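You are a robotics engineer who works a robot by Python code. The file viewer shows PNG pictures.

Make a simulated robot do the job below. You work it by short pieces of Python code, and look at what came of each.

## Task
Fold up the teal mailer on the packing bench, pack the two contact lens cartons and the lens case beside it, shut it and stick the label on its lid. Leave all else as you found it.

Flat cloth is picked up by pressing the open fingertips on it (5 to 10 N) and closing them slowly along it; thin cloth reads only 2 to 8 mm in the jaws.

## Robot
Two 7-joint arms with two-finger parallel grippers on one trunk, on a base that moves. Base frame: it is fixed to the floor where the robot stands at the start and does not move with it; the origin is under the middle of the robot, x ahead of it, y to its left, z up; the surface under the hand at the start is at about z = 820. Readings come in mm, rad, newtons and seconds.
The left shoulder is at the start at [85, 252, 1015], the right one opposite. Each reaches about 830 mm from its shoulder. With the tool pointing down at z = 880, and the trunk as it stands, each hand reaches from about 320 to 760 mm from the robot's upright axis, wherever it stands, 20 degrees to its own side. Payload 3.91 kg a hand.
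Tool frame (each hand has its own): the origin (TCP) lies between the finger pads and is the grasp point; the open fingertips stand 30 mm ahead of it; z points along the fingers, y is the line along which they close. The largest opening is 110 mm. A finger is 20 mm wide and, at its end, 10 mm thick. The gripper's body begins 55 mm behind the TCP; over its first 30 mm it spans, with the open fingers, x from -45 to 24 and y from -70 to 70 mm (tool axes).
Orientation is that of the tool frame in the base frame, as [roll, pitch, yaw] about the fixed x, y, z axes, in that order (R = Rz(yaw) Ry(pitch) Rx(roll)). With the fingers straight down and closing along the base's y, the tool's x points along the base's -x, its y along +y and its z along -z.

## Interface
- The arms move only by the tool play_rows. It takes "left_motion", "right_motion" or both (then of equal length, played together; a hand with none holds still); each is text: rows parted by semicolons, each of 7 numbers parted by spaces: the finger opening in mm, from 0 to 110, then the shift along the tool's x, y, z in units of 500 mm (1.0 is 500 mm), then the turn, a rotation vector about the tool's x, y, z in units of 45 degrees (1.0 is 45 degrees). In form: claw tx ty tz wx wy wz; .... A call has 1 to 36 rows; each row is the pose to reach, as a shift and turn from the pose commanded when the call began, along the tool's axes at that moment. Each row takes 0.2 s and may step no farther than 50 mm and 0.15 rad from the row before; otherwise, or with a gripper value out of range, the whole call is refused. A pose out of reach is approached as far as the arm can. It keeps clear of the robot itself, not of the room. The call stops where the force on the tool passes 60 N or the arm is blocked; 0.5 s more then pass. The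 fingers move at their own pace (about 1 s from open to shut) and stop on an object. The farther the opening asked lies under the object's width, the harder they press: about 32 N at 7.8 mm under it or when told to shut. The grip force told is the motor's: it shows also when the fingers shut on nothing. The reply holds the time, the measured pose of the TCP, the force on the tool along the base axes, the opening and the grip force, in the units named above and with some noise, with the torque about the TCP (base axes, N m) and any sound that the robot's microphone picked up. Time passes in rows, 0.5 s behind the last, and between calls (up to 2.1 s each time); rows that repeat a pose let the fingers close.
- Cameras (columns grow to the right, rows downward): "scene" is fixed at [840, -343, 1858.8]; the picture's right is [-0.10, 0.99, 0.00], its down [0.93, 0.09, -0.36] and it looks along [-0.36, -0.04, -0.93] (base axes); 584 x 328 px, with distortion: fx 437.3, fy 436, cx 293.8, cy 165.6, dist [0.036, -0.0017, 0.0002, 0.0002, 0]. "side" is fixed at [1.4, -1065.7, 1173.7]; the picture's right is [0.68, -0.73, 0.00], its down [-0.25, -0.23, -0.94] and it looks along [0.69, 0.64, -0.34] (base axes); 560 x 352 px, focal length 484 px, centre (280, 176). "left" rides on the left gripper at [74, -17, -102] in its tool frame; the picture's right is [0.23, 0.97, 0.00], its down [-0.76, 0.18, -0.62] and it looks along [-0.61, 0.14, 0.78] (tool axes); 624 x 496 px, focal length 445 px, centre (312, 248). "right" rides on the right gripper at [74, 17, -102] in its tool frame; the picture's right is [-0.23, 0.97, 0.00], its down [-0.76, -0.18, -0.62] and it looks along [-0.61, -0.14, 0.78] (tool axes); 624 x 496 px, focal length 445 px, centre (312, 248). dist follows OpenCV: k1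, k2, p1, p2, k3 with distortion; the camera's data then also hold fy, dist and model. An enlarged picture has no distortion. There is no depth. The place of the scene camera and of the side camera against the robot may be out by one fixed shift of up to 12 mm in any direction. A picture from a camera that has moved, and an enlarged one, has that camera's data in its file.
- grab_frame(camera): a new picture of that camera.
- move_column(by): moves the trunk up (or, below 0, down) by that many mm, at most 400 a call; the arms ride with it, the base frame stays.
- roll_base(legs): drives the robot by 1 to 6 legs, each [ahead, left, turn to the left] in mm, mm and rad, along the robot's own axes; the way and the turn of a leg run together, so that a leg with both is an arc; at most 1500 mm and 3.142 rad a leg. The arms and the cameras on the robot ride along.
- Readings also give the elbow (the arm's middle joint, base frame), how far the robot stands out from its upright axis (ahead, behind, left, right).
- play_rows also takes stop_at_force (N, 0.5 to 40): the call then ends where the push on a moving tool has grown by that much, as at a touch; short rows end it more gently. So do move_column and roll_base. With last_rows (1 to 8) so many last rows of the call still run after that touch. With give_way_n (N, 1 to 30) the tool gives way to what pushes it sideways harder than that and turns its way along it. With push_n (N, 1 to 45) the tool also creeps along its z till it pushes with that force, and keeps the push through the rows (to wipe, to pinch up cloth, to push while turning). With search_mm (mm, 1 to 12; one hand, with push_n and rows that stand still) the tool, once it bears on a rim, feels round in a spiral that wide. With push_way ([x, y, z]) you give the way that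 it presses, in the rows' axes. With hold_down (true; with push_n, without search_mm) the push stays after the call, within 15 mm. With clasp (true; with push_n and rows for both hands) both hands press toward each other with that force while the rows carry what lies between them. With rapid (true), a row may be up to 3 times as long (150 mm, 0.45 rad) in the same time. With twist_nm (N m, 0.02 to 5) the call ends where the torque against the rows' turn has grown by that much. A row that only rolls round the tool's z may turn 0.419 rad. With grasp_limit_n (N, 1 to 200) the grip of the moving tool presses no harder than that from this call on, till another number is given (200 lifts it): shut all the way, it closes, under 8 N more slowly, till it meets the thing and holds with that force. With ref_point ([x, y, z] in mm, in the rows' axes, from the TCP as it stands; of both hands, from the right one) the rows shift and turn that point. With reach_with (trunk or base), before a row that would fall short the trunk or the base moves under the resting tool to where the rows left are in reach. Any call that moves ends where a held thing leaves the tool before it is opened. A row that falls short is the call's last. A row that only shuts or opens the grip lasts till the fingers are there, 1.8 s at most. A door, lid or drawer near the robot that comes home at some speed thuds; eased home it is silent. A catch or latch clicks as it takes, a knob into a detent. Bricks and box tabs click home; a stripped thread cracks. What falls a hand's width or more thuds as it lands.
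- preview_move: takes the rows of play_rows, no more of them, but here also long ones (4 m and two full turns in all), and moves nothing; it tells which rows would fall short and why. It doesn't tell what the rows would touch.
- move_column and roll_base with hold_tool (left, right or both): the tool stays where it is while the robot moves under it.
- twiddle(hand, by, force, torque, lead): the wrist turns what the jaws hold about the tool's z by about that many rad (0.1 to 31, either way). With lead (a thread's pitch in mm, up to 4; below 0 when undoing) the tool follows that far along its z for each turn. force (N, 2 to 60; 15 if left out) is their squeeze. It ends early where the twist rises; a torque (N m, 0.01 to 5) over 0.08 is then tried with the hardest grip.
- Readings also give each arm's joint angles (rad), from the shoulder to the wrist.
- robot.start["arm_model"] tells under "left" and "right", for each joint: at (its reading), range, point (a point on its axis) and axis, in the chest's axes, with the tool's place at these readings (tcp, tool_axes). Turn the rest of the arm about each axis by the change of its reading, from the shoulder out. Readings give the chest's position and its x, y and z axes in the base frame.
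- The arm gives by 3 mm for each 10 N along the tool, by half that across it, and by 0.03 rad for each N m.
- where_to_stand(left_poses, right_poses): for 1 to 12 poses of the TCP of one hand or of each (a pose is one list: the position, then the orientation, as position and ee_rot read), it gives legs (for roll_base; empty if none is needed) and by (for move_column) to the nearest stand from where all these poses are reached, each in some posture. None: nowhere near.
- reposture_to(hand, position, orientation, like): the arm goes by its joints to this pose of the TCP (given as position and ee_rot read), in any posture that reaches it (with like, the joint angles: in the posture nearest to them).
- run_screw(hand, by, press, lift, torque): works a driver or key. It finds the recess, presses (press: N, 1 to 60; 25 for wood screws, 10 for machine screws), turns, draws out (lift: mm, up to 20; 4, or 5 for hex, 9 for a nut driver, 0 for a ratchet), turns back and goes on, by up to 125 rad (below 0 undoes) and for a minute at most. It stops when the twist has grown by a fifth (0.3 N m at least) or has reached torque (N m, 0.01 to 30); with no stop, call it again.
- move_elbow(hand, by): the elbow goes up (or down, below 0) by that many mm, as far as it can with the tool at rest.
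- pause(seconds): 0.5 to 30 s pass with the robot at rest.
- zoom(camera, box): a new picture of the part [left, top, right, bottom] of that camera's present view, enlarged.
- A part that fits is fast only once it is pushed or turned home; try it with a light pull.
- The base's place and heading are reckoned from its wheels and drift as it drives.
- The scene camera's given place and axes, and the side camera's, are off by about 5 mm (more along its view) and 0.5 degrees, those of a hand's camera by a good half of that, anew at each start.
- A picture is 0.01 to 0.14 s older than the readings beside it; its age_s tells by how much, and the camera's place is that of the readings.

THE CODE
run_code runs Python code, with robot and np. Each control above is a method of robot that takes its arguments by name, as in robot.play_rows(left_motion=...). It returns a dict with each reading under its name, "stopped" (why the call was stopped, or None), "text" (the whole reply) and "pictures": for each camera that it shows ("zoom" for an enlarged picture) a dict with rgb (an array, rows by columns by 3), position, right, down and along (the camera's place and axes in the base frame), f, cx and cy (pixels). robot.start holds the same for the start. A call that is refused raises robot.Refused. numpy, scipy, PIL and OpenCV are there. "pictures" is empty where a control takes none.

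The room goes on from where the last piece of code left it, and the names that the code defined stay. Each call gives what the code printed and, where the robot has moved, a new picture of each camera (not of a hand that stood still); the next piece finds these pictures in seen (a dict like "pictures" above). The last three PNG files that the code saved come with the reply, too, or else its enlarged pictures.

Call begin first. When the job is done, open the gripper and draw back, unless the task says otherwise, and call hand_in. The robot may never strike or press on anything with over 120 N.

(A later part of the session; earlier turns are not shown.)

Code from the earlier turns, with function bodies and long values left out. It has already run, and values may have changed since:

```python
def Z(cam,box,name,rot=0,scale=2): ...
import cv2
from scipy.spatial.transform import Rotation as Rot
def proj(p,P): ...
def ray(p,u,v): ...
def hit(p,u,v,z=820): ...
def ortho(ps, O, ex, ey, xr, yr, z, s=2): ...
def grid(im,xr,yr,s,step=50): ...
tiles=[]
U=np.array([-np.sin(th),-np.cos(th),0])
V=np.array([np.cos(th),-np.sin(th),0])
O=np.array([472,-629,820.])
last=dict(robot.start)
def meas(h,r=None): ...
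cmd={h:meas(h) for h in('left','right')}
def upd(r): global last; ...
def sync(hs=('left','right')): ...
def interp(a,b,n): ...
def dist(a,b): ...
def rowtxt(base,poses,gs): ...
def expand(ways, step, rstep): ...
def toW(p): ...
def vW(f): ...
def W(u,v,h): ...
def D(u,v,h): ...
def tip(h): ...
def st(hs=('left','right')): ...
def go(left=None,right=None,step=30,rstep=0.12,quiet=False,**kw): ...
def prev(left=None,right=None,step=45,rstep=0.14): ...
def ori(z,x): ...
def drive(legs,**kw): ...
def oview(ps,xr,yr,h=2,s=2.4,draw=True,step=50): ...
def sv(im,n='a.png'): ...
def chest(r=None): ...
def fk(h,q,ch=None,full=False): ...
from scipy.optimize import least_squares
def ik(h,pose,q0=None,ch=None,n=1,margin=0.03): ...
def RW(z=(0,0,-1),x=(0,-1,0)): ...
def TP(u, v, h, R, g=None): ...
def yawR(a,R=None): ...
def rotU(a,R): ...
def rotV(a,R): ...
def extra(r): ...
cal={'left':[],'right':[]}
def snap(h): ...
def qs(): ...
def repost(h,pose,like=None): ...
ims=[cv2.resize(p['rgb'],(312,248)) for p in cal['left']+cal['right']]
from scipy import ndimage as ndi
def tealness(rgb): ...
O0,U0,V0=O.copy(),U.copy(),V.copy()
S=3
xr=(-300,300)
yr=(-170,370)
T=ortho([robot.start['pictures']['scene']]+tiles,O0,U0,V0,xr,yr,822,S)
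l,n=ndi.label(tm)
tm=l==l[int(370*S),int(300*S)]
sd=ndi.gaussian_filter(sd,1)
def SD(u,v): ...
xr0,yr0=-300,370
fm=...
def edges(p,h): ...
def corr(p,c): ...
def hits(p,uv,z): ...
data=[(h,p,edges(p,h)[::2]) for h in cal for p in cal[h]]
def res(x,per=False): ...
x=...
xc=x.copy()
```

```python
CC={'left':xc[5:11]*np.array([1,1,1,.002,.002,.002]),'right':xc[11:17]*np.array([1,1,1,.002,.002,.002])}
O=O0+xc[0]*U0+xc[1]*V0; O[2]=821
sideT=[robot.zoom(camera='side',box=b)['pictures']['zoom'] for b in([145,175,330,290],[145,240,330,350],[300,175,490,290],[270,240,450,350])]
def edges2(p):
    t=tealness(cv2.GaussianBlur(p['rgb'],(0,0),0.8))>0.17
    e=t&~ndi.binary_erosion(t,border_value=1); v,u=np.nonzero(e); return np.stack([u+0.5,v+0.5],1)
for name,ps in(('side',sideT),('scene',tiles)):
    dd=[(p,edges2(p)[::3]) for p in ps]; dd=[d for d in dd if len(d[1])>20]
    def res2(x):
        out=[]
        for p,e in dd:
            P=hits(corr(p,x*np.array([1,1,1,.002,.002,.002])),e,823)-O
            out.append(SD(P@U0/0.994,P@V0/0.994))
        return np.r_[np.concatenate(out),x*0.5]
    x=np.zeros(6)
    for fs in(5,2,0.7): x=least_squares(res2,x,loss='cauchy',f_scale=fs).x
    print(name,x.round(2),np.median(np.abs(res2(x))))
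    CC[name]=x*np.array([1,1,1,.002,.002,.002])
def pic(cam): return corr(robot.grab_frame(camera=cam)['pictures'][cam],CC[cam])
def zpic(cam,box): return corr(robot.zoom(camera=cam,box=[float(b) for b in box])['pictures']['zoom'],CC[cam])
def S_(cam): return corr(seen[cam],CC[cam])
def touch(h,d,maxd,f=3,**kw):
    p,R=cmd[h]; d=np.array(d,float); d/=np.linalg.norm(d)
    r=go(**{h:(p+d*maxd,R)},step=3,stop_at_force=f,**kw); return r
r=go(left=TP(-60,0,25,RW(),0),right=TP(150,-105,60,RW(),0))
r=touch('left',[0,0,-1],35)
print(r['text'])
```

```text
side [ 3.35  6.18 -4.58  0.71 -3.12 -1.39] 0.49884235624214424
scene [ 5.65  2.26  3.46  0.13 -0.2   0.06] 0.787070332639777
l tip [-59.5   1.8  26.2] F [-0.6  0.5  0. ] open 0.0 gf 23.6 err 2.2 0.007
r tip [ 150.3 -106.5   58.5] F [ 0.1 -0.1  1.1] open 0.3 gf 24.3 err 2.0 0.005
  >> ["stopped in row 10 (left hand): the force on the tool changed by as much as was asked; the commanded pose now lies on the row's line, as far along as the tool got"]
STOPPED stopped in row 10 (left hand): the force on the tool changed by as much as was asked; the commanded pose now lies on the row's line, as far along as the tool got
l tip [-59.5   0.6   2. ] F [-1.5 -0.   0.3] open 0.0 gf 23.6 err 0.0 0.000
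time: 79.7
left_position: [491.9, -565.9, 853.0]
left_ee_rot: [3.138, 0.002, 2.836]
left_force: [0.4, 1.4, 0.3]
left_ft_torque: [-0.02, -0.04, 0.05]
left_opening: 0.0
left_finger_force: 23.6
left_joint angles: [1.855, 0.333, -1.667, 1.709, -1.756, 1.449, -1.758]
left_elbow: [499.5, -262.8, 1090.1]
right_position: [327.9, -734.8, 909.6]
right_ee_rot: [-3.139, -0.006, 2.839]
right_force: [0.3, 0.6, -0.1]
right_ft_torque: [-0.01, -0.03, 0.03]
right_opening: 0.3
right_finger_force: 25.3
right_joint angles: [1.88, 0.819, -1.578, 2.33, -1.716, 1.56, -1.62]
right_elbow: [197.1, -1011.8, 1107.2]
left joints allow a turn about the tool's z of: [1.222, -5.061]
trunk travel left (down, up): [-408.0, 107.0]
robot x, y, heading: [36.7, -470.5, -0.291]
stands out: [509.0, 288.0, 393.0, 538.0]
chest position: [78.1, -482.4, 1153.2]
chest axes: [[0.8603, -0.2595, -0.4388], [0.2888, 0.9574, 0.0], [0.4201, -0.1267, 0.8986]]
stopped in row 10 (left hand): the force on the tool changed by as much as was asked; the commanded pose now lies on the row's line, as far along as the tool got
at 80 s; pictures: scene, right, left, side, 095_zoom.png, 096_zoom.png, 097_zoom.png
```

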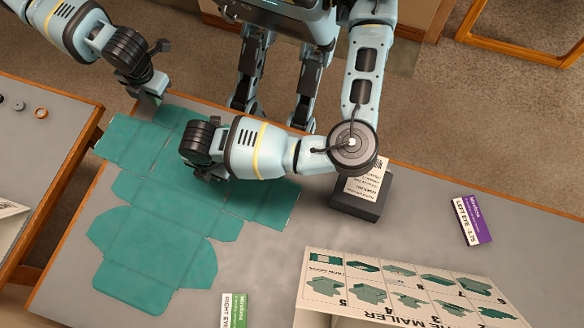

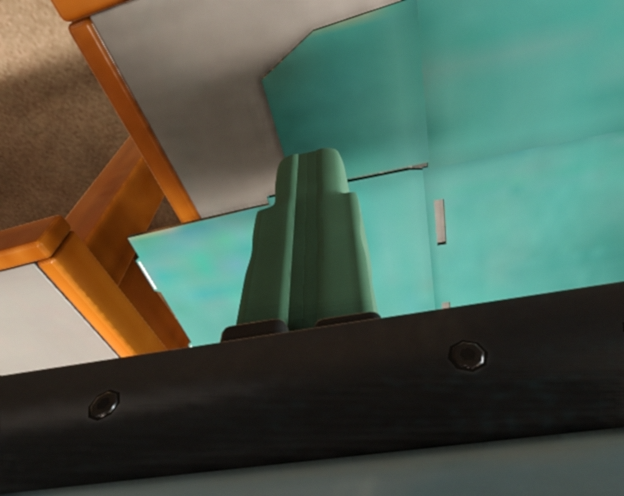

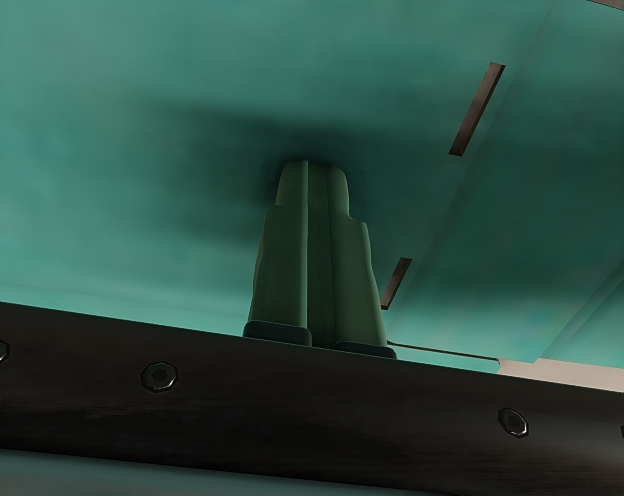

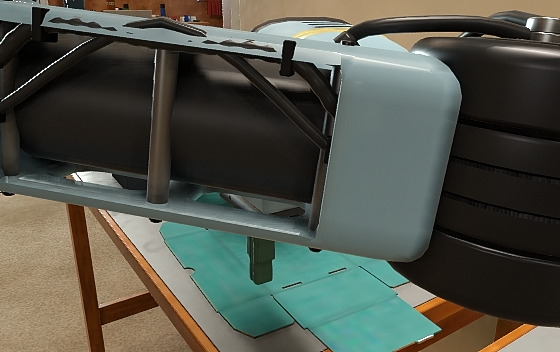

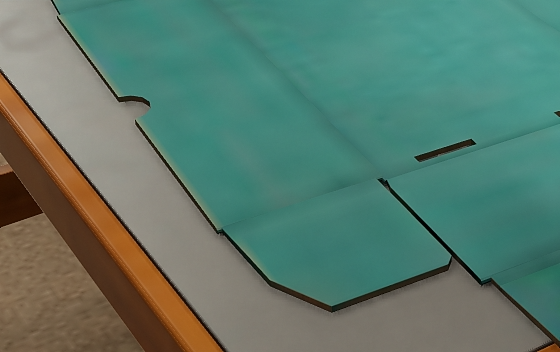

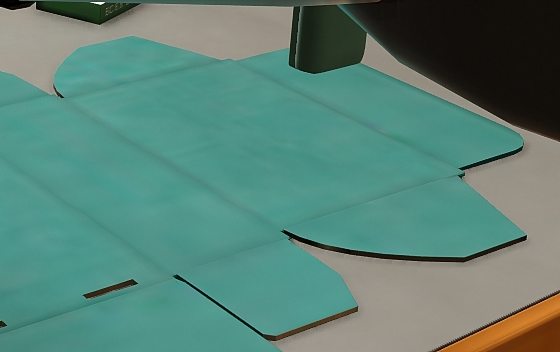

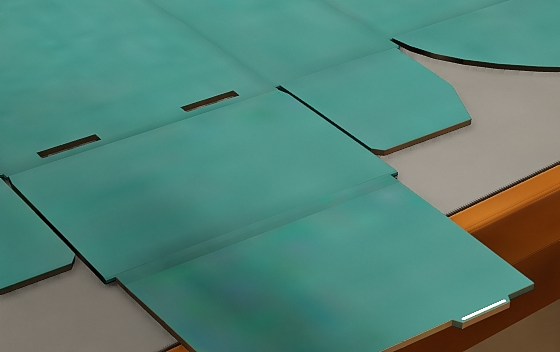

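```python
O[2]=820.5
def RL(t,yaw=0): # fingers point toward +u, camera on top
    t=np.radians(t); return yawR(yaw,RW((np.sin(t),0,-np.cos(t)),(np.cos(t),0,np.sin(t))))
def RR(t,yaw=0): # fingers point toward -u, camera on top
    t=np.radians(t); return yawR(yaw,RW((-np.sin(t),0,-np.cos(t)),(-np.cos(t),0,np.sin(t))))
go(left=TP(-60,0,50,RW()))
prev(left=[TP(-30,15,50,RL(40),40),TP(-20,15,9,RL(40))])
prev(right=[TP(45,-160,40,RW()),TP(45,-160,0,RW())])
```

```text
l tip [-60.6   3.2  50.8] F [ 0.2  0.6 -0.3] open 0.0 gf 24.0 err 3.2 0.009
14 rows: every row is in reach
4 rows: every row is in reach
at 80 s; pictures: scene, left, side
```

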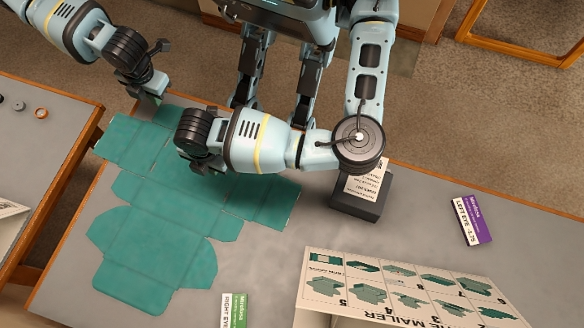

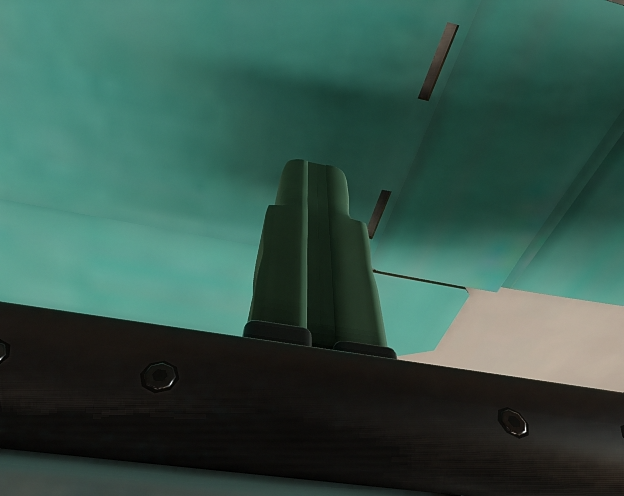

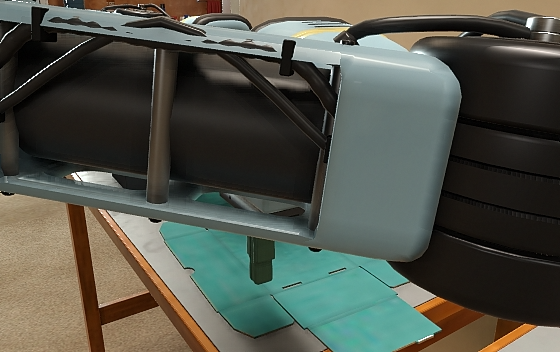

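```python
go(left=[TP(-30,15,50,RL(40),40),TP(-20,15,18,RL(40))])
touch('left',[0,0,-1],20)
def hold(h,n=25,way=(0,0,-1),rows=6):
    w=cmd[h][1].T@D(*way)
    r=go(**{h:[cmd[h]]*rows},push_n=n,push_way=[float(a) for a in w],hold_down=True); return r
r=hold('left',25)
go(right=[TP(45,-158,40,RW()),TP(45,-158,10,RW())])
touch('right',[0,0,-1],16,2.5)
st()
```

```text
l tip [-21.4  16.1  18.5] F [-0.4  0.3  0.5] open 40.3 gf 0.0 err 1.9 0.008
  >> ["stopped in row 5 (left hand): the force on the tool changed by as much as was asked; the commanded pose now lies on the row's line, as far along as the tool got"]
STOPPED stopped in row 5 (left hand): the force on the tool changed by as much as was asked; the commanded pose now lies on the row's line, as far along as the tool got
l tip [-20.8  15.    9.2] F [-0.3 -0.4  0.4] open 40.3 gf 0.2 err 0.0 0.000
l tip [-21.1  16.5   8.3] F [-3.4 -3.6 24.3] open 39.9 gf 0.0 err 0.0 0.000
r tip [  45.9 -157.9    9.1] F [-0.1 -0.  -0.1] open 0.3 gf 25.0 err 1.3 0.006
  >> ["stopped in row 5 (right hand): the force on the tool changed by as much as was asked; the commanded pose now lies on the row's line, as far along as the tool got"]
STOPPED stopped in row 5 (right hand): the force on the tool changed by as much as was asked; the commanded pose now lies on the row's line, as far along as the tool got
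r tip [  46.7 -157.2   -1.3] F [-0.4 -1.   1.6] open 0.3 gf 24.7 err 0.0 0.000
l tip [-21.1  16.5   8.4] F [-4.2 -3.1 22.8] open 39.9 gf 0.0 err 0.1 0.004
r tip [  46.7 -157.2   -1.3] F [-0.4 -1.   1.6] open 0.3 gf 24.7 err 0.0 0.000
at 91 s; pictures: scene, right, left, side
```

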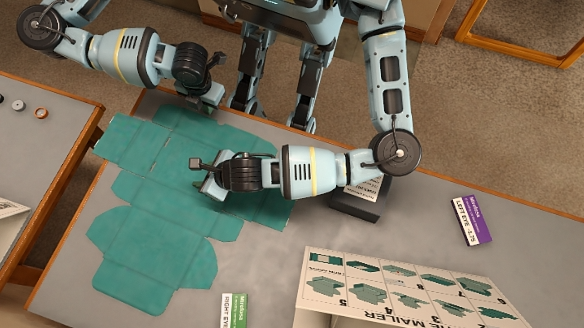

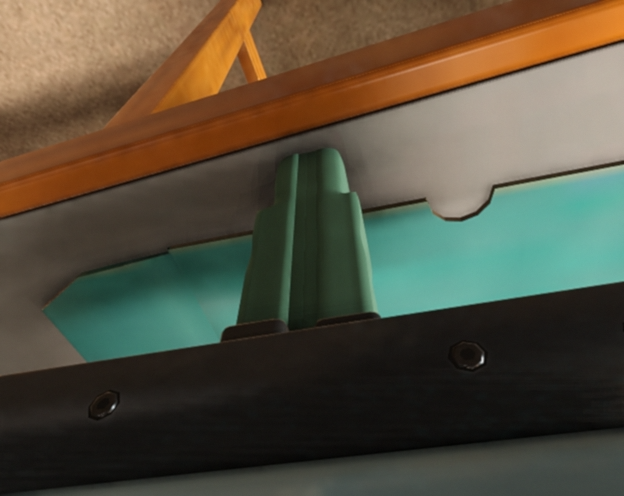

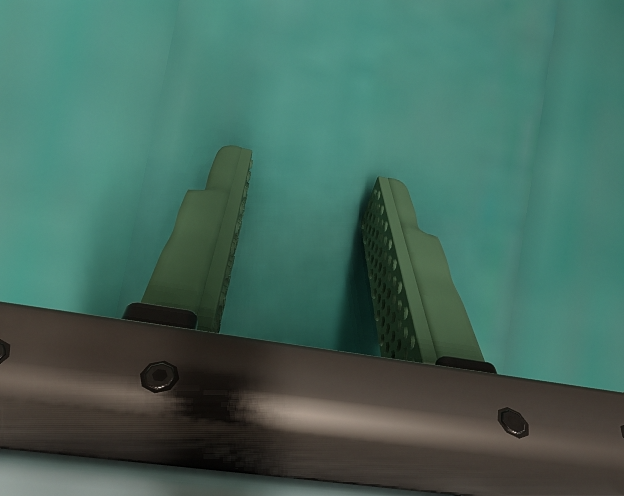

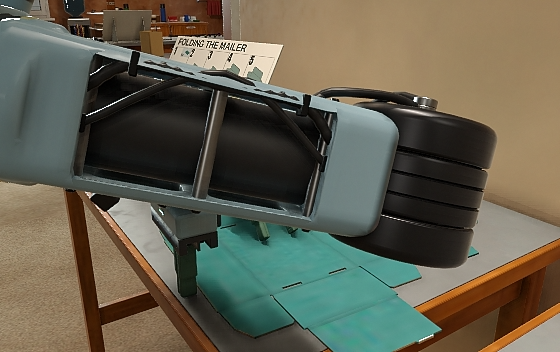

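```python
def pushmove(h,way,n,delta,rows,R=None,**kw):
    p,R_=cmd[h]; w=R_.T@D(*way); w/=np.linalg.norm(w)
    tgt=(p+D(*delta),R_ if R is None else R)
    return go(**{h:interp(cmd[h],tgt,rows)},push_n=n,push_way=[float(a) for a in w],**kw)
r=pushmove('right',(0,1,0),7,(0,0,0.3),8)
r=pushmove('right',(0,1,0),7,(0,0.5,12),12)
st()
p=Z('side',[150,220,310,330],'a.png')
```

```text
r tip [  47.  -152.2   -1. ] F [ 1.3 -8.3  1. ] open 0.3 gf 25.1 err 0.0 0.000
r tip [  47.8 -138.8   12.4] F [ 0.3  0.5 -0.1] open 0.3 gf 25.7 err 0.0 0.000
l tip [-20.7  16.4   8.4] F [-4.9 -2.6 25.7] open 39.9 gf 0.1 err 0.5 0.004
r tip [  47.8 -138.8   12.4] F [ 0.3  0.5 -0.1] open 0.3 gf 25.7 err 0.0 0.000
at 96 s; pictures: scene, right, side, a.png
```

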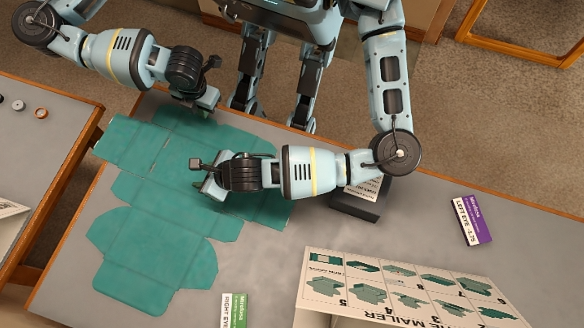

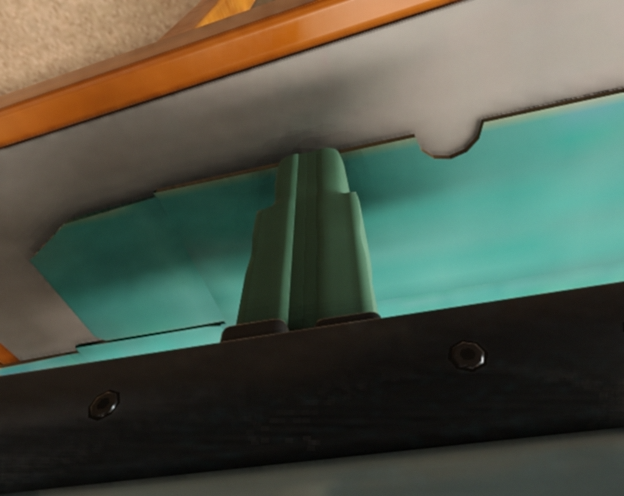

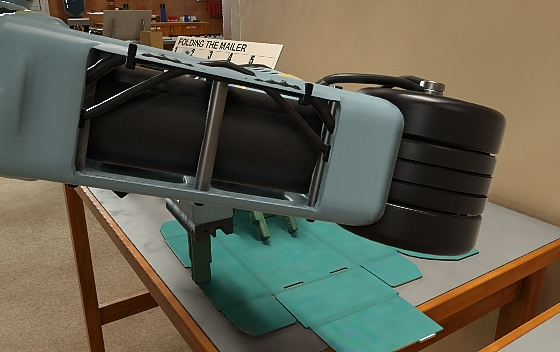

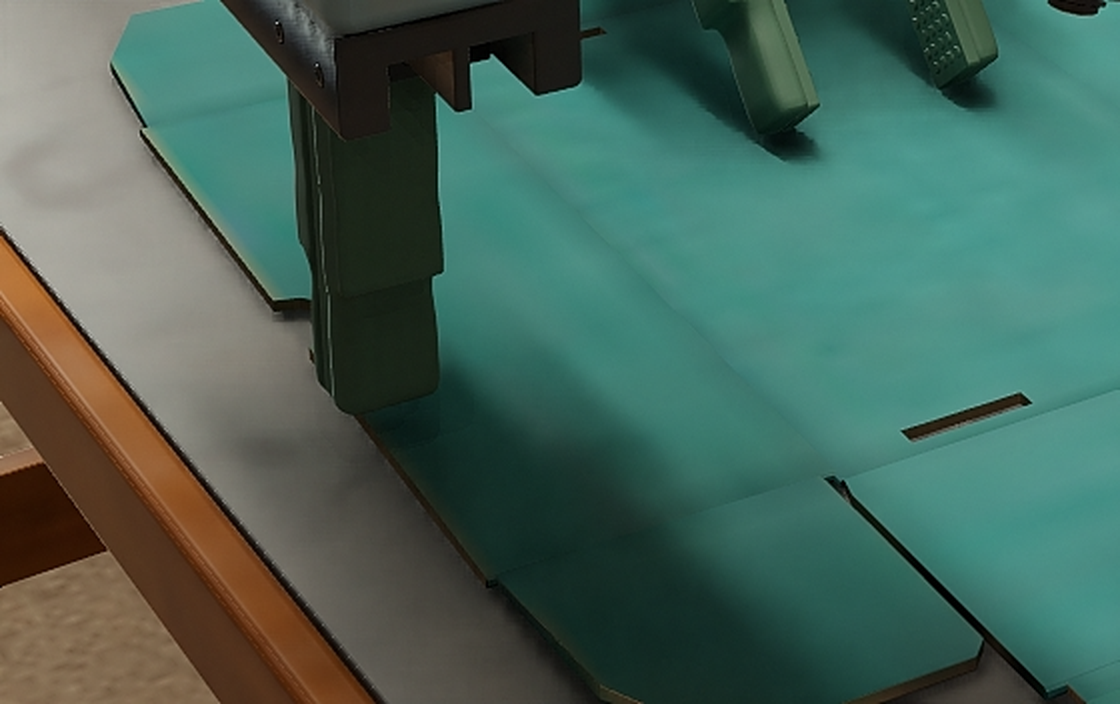

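```python
go(right=[TP(45,-159,12,RW()),TP(45,-159,1,RW())],step=10)
p=Z('side',[170,250,260,330],'a.png')
go(right=TP(45,-157,-0.5,RW()),step=3)
r=pushmove('right',(0,1,0),9,(0,0,0),5)
for i in range(3):
    r=pushmove('right',(0,1,0),9,(0,0.5,5),2)
    if abs(vW(last['right_force'])[1])<2: break
st()
p=Z('side',[150,220,310,330],'b.png')
```

```text
r tip [  42.5 -158.3    0.5] F [ 0.8 -0.4 -0.4] open 0.3 gf 25.6 err 2.8 0.006
r tip [  43.7 -156.8   -0.8] F [ 0.  -1.8  1.4] open 0.3 gf 25.2 err 1.4 0.005
r tip [ 4.260e+01 -1.505e+02 -1.000e-01] F [-0.1 -3.6  1.6] open 0.3 gf 25.0 err 0.0 0.000
r tip [  44.5 -150.5    3.9] F [ 0.3 -6.6 -0.7] open 0.3 gf 25.4 err 0.0 0.000
r tip [  42.  -145.9    9.7] F [-0.2 -0.4  0.1] open 0.3 gf 25.1 err 0.0 0.000
l tip [-20.5  17.1   8.4] F [-4.5 -0.4 25.2] open 39.8 gf 0.1 err 0.7 0.007
r tip [  42.  -145.9    9.7] F [-0.2 -0.4  0.1] open 0.3 gf 25.1 err 0.0 0.000
at 100 s; pictures: scene, right, side, a.png, b.png
```

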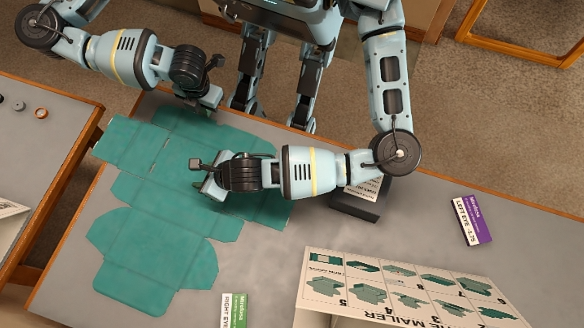

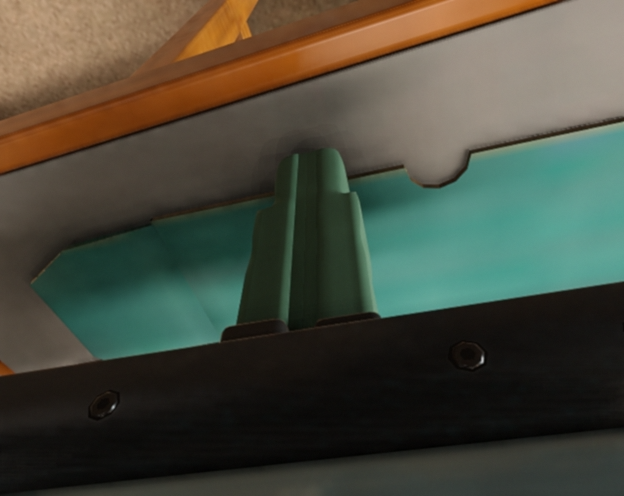

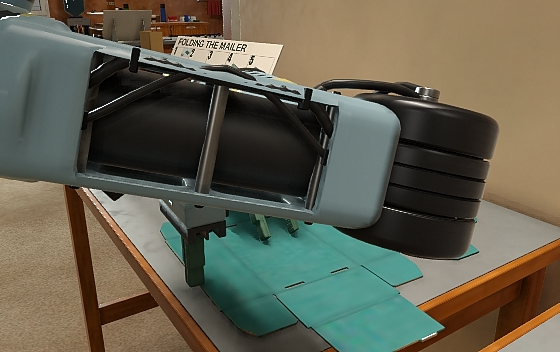

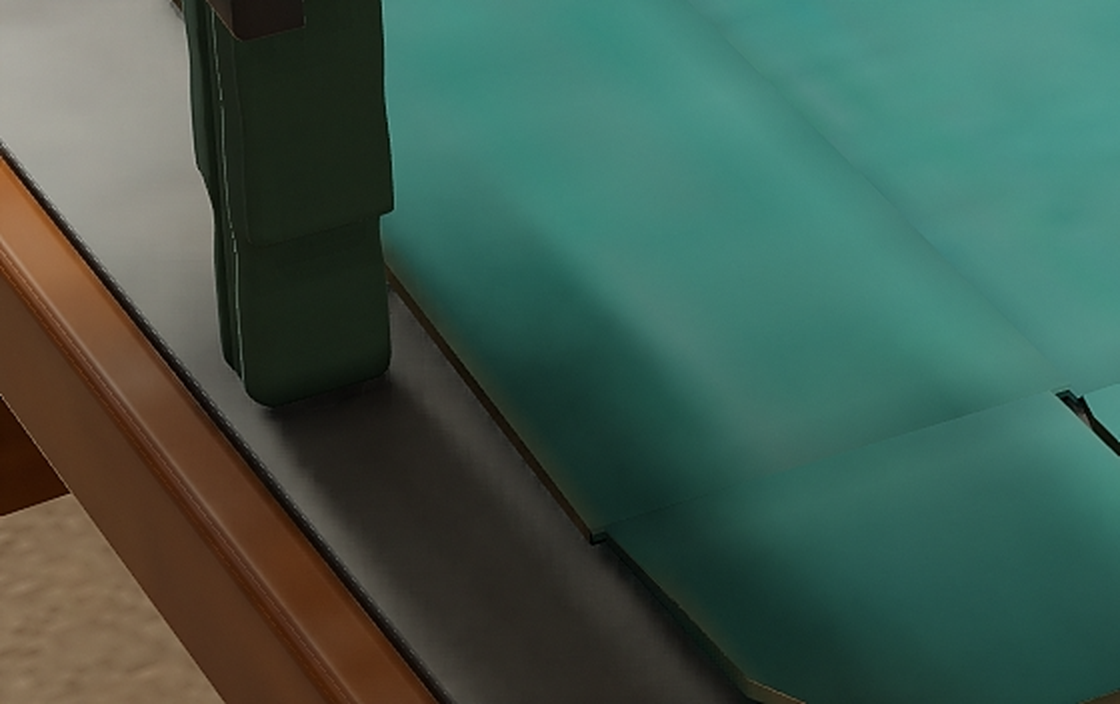

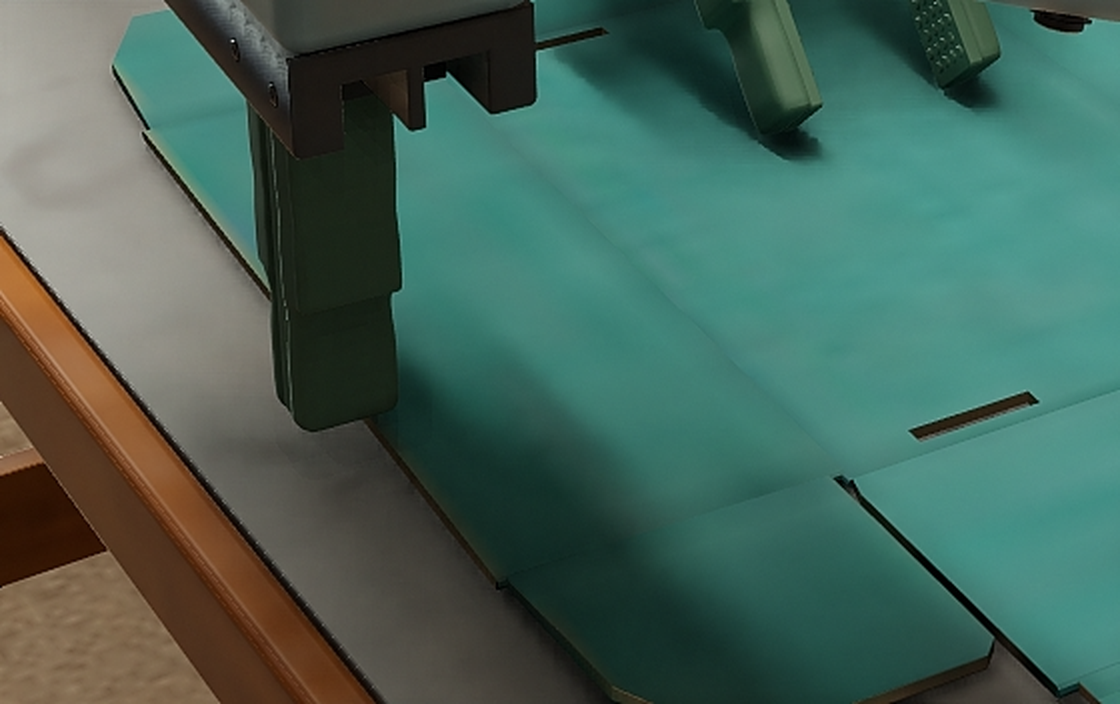

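```python
r=hold('left',32)
Ra=rotU(3,RR(0))   # +v finger raised
print('y axis',vW(Ra[:,1]).round(3),'z',vW(Ra[:,2]).round(3))
go(right=[TP(45,-150,35,RW()),TP(30,-118,35,Ra,64),TP(30,-118,10,Ra)])
touch('right',[0,0,-1],14,2.5)
p=Z('side',[170,230,290,330],'a.png')
```

```text
l tip [-20.5  17.    8.5] F [-4.5 -0.7 31.9] open 39.8 gf 0.1 err 0.0 0.000
y axis [0.    0.999 0.052] z [ 0.     0.052 -0.999]
r tip [  30.8 -118.7    9.2] F [-0.2  0.   0.6] open 64.4 gf 0.1 err 1.4 0.005
  >> ["stopped in row 5 (right hand): the force on the tool changed by as much as was asked; the commanded pose now lies on the row's line, as far along as the tool got"]
STOPPED stopped in row 5 (right hand): the force on the tool changed by as much as was asked; the commanded pose now lies on the row's line, as far along as the tool got
r tip [  30.  -119.2    1.7] F [-0.8 -0.4  1.2] open 64.4 gf 0.1 err 0.0 0.000
at 107 s; pictures: scene, right, side, a.png
```

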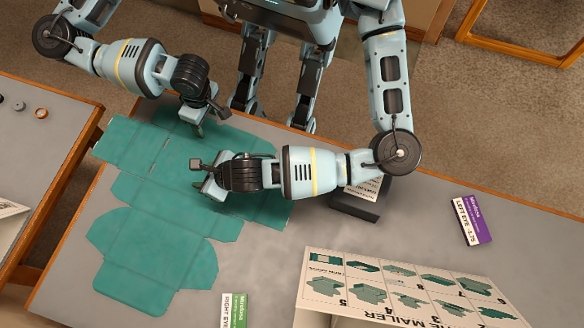

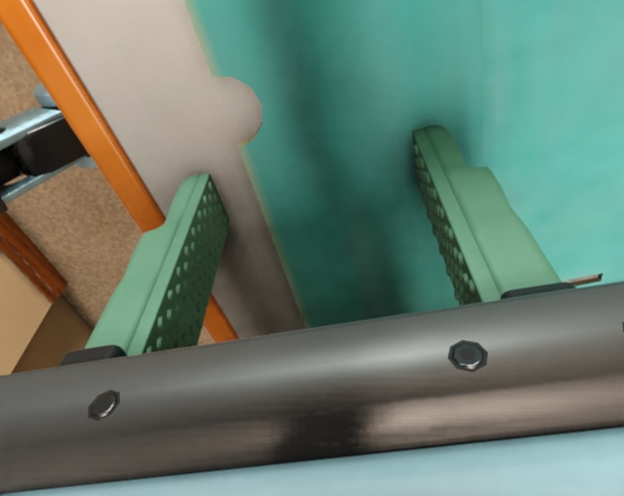

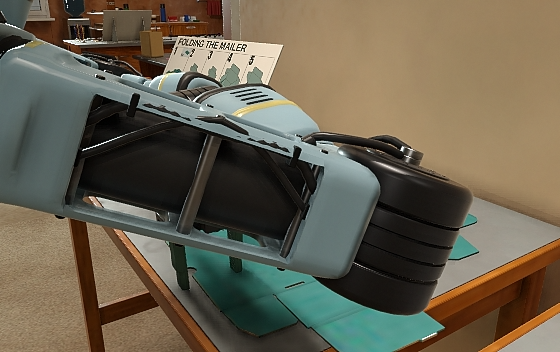

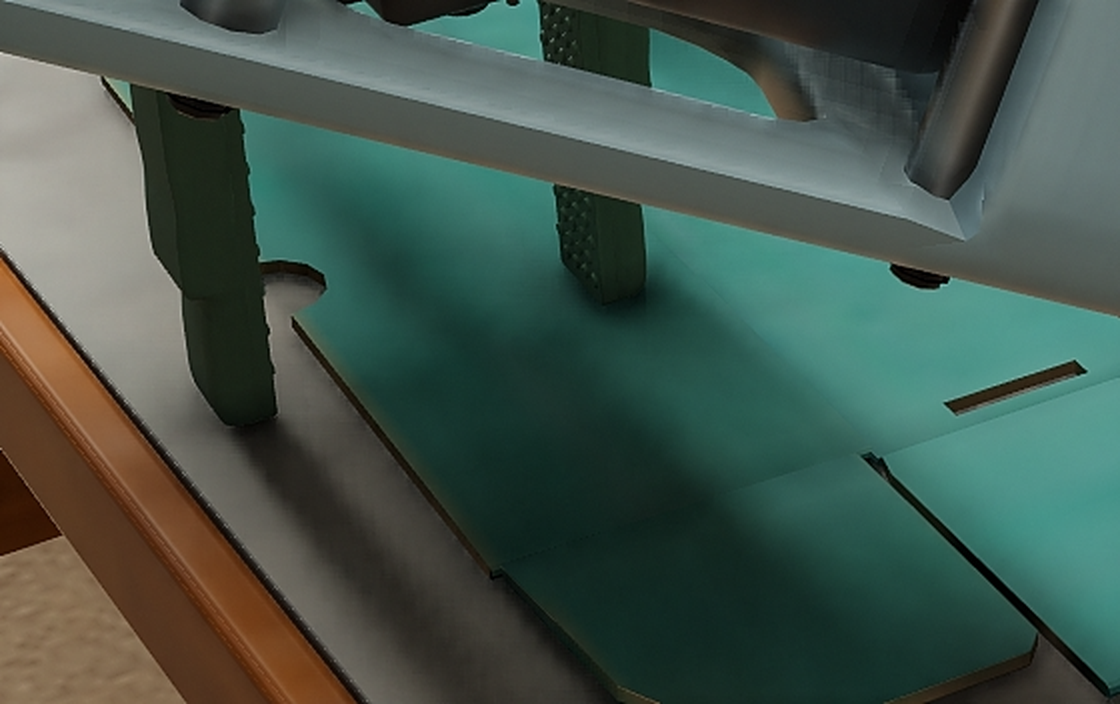

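```python
def rel(h,du=0,dv=0,dh=0,g=None,R=None):
    p,R_=cmd[h]; t=(p+D(du,dv,dh),R_ if R is None else R)
    return t if g is None else t+(g,)
r=go(right=[rel('right',g=0)]*4,grasp_limit_n=4)
print(r['text'][-300:])
if last['right_opening']>30:
    for i in range(3):
        r=go(right=[rel('right',0,0,3),rel('right',0,0.5,6)])
        if last['right_opening']<25: break
p=Z('side',[170,230,290,330],'a.png')
```

```text
r tip [  30.8 -122.2    1.7] F [-0.8 -4.3  1.5] open 36.3 gf 2.7 err 3.1 0.005
ut the tool's z of: [2.967, -3.316]
trunk travel left (down, up): [-408.0, 106.0]
robot x, y, heading: [36.7, -470.5, -0.291]
stands out: [535.0, 289.0, 481.0, 414.0]
chest position: [76.6, -481.1, 1153.2]
chest axes: [[0.8613, -0.2599, -0.4366], [0.2888, 0.9574, -0.0003], [0.4181, -0.1258, 0.8997]]
r tip [  31.6 -117.6    6.1] F [0.7 0.2 0.3] open 25.6 gf 0.2 err 2.3 0.011
r tip [  31.5 -117.2   12.9] F [0.2 0.3 0.4] open 4.8 gf 0.1 err 1.7 0.009
at 115 s; pictures: scene, right, side, a.png
```

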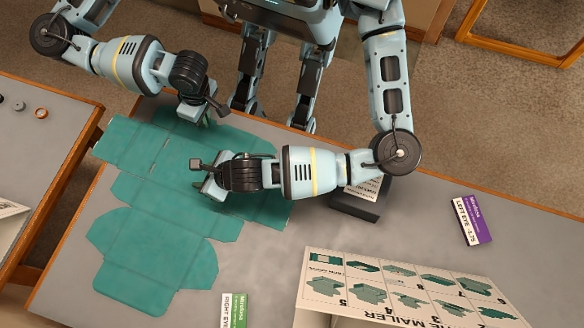

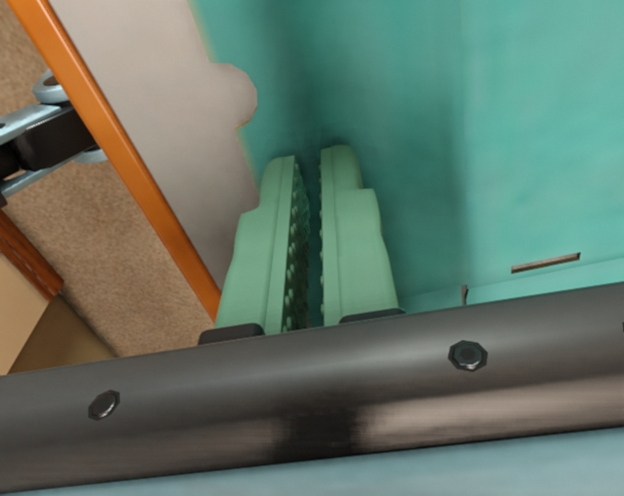

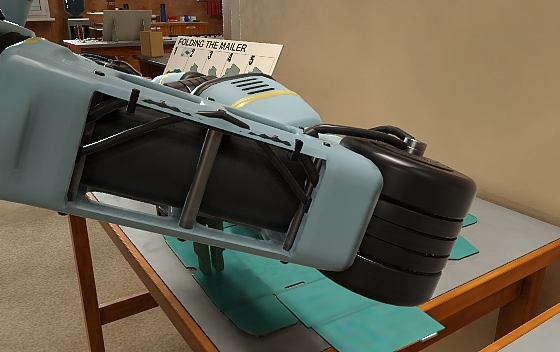

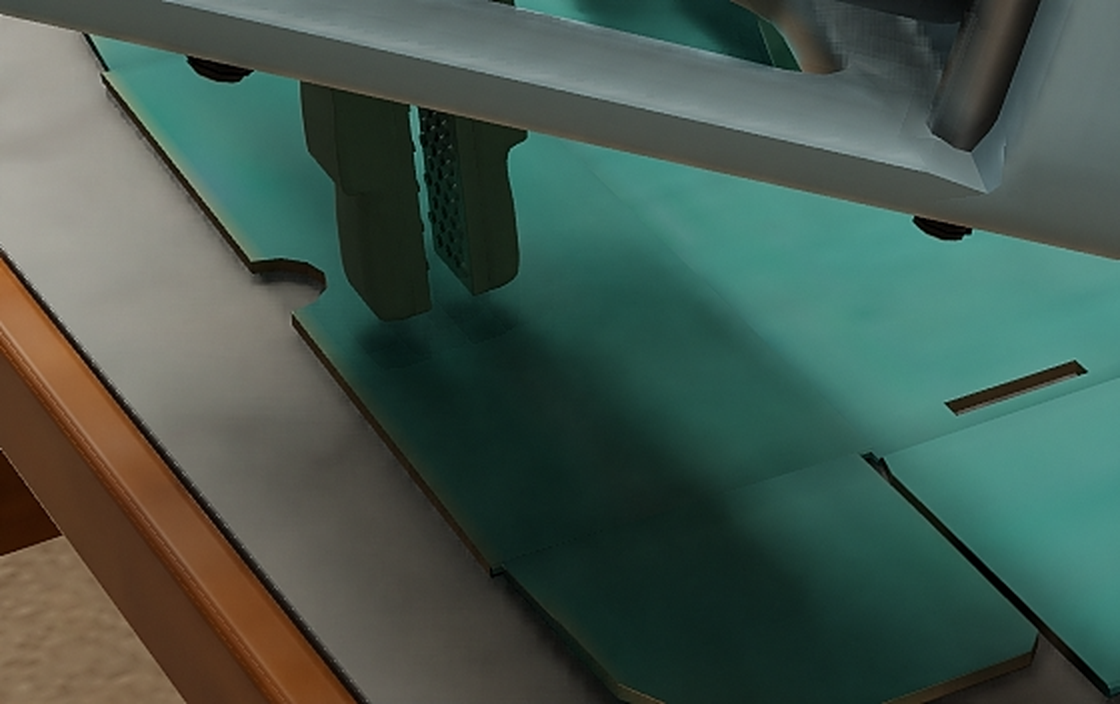

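```python
Ra=rotU(2.2,RR(0))
go(right=[TP(32,-118,15,Ra,104),TP(32,-94,15,Ra),TP(32,-94,8,Ra)],grasp_limit_n=200)
touch('right',[0,0,-1],14,3)
r=go(right=[rel('right',g=0)]*2,grasp_limit_n=5)
r=go(right=[rel('right',dh=-1.2)]*2)
p=Z('side',[175,250,235,300],'a.png')
p=Z('right',[90,150,230,260],'b.png')
```

```text
r tip [ 31.5 -96.3   7.6] F [-0.7 -0.1 -0.2] open 103.6 gf 0.1 err 2.7 0.010
  >> ["stopped in row 4 (right hand): the force on the tool changed by as much as was asked; the commanded pose now lies on the row's line, as far along as the tool got"]
STOPPED stopped in row 4 (right hand): the force on the tool changed by as much as was asked; the commanded pose now lies on the row's line, as far along as the tool got
r tip [ 32.7 -94.4   2.5] F [-0.3  0.3  1.2] open 103.6 gf 0.0 err 0.0 0.000
r tip [ 33.  -97.3   1.1] F [-0.7 -6.4 -0.6] open 84.3 gf 3.1 err 3.0 0.008
r tip [ 33.  -97.3   0.7] F [-0.2 -8.2  1.1] open 84.3 gf 3.8 err 2.7 0.008
at 126 s; pictures: scene, right, side, a.png, b.png
```

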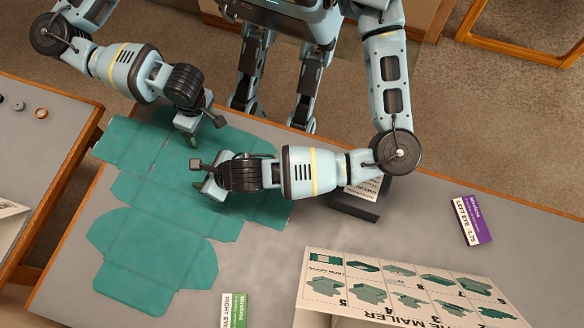

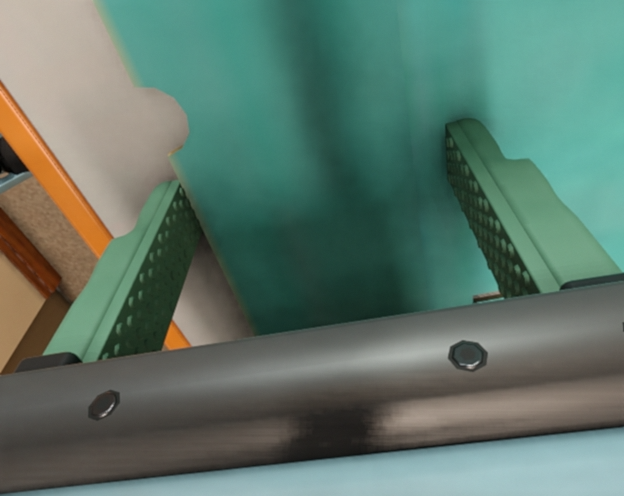

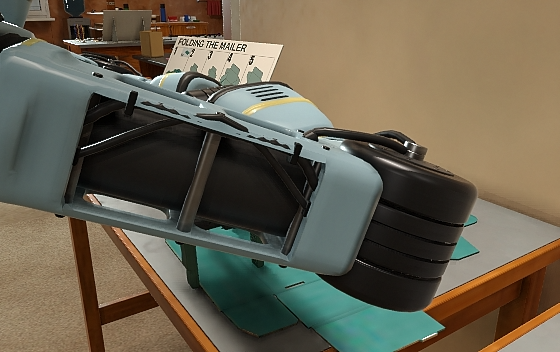

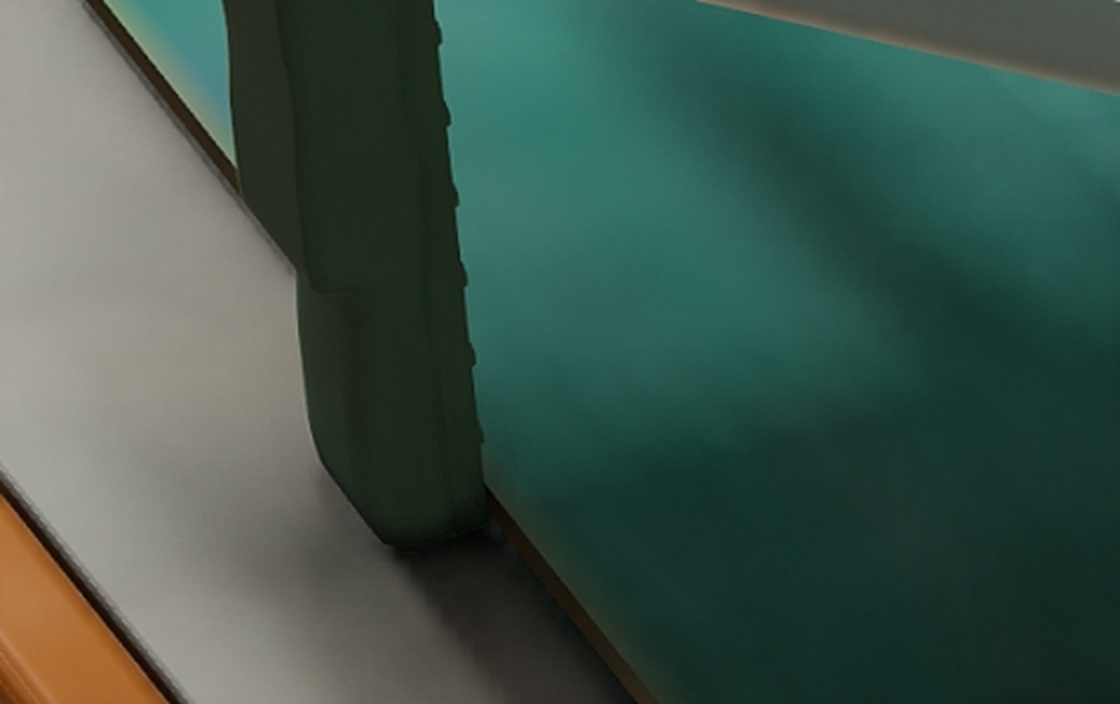

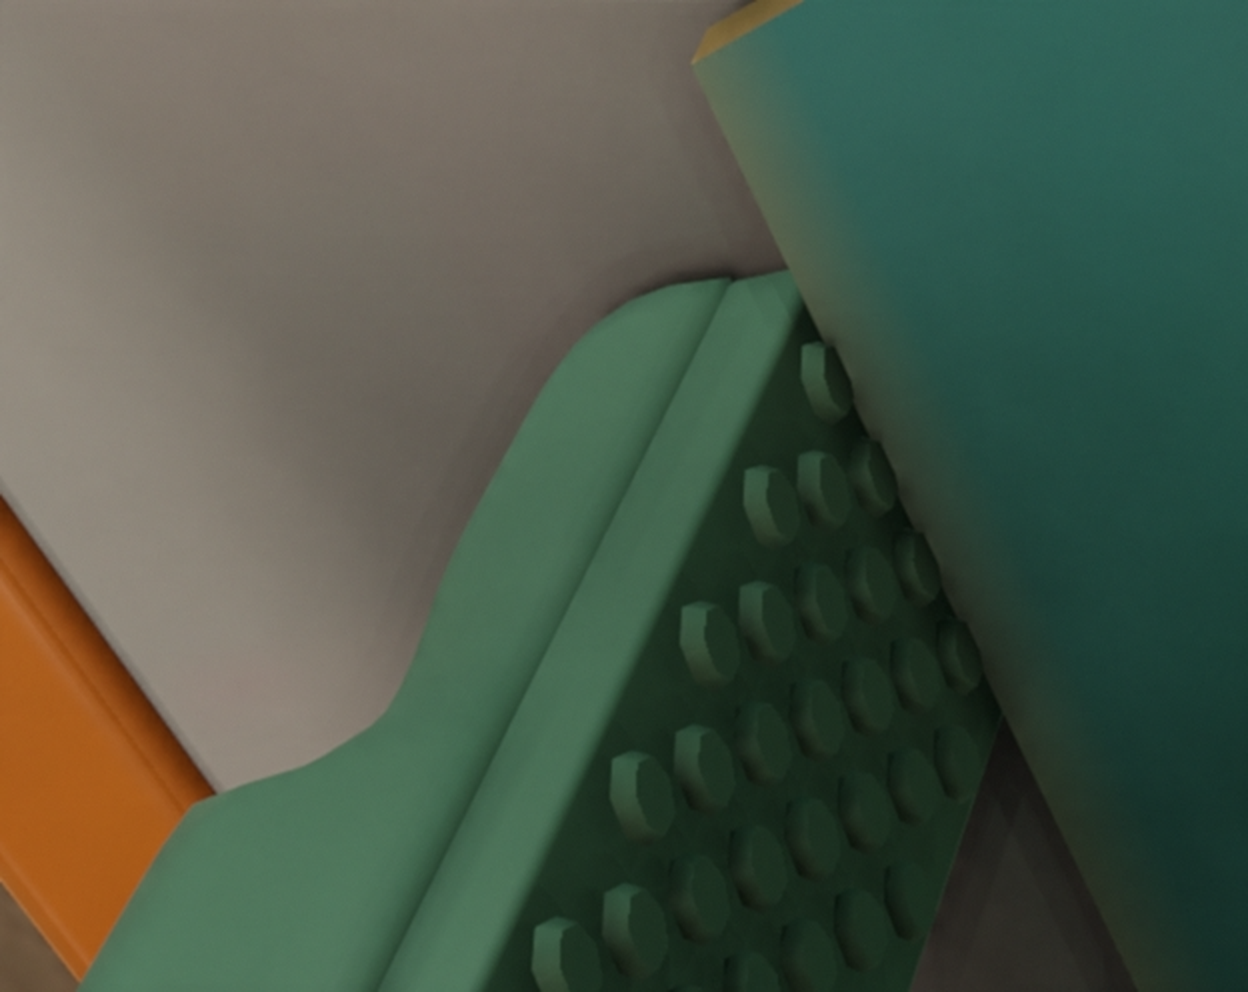

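```python
L=73
r=go(right=[rel('right',0,L*(1-np.cos(a)),L*np.sin(a)+1) for a in np.radians([3,8,14,20,26])])
st()
p=Z('side',[150,210,310,330],'a.png')
```

```text
r tip [ 33.1 -90.9  31.7] F [-1.  -7.4 -1.2] open 84.4 gf 3.8 err 4.5 0.008
l tip [-19.9  17.    9. ] F [-3.2  1.7 30.9] open 39.6 gf 0.1 err 0.7 0.003
r tip [ 33.1 -90.9  31.7] F [-1.  -7.4 -1.2] open 84.4 gf 3.8 err 4.5 0.008
at 129 s; pictures: scene, right, side, a.png
```

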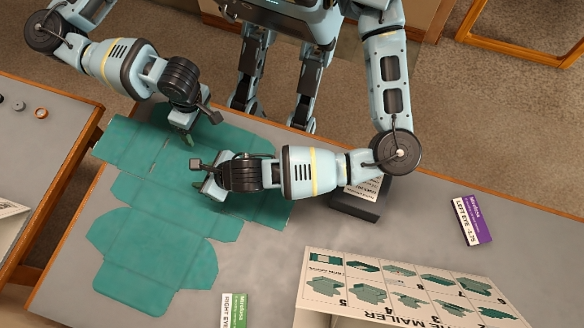

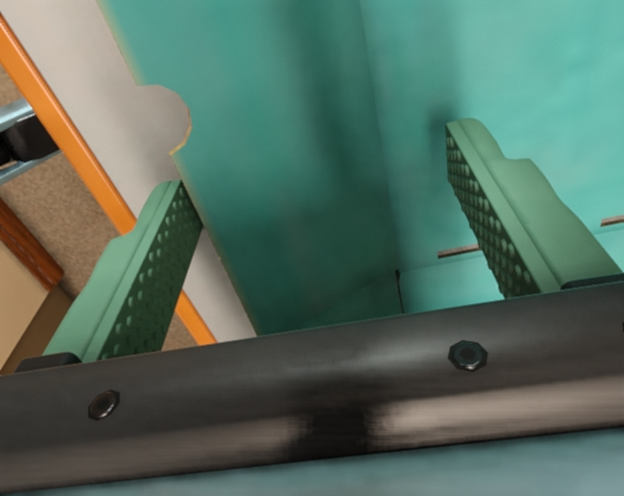

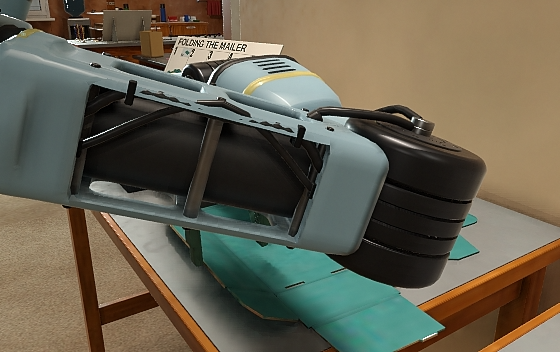

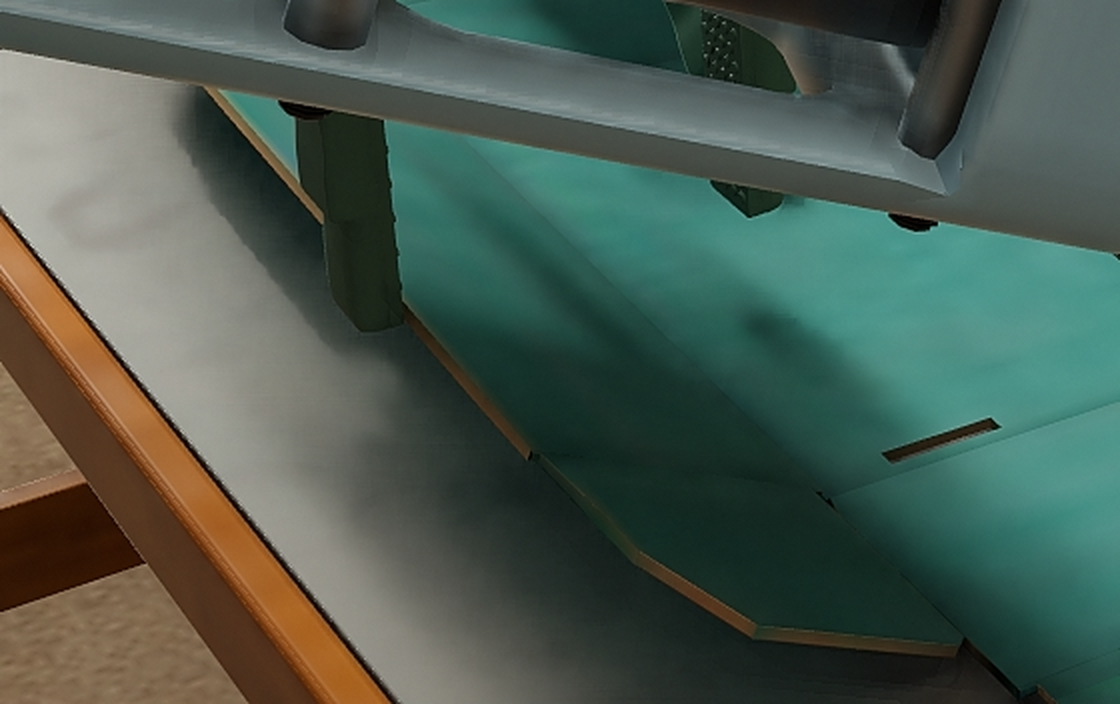

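```python
L=71; a0=np.radians(26)
r=go(right=[rel('right',0,0.6*L*(np.cos(a0)-np.cos(a)),L*(np.sin(a)-np.sin(a0))-1) for a in np.radians([31,36,42,48,53,58])])
r=upd(robot.pause(seconds=0.6)); st()
p=Z('side',[150,190,310,330],'a.png')
r=go(right=[rel('right',0,-10,0,110)]*4,grasp_limit_n=200)
p=Z('side',[150,190,310,330],'b.png')
```

```text
r tip [ 31.2 -71.8  62.4] F [-0.7 -0.2 -0.8] open 69.4 gf 0.0 err 1.8 0.009
l tip [-19.9  17.1   9. ] F [-4.1 -0.4 32. ] open 39.6 gf 0.1 err 0.8 0.001
r tip [ 31.6 -71.7  62.5] F [-0.4  0.3  1.1] open 57.3 gf 0.0 err 1.3 0.008
r tip [ 34.  -83.7  62.3] F [-0.5  0.2  0.4] open 110.0 gf 0.1 err 2.8 0.003
at 136 s; pictures: scene, right, side, a.png, b.png
```

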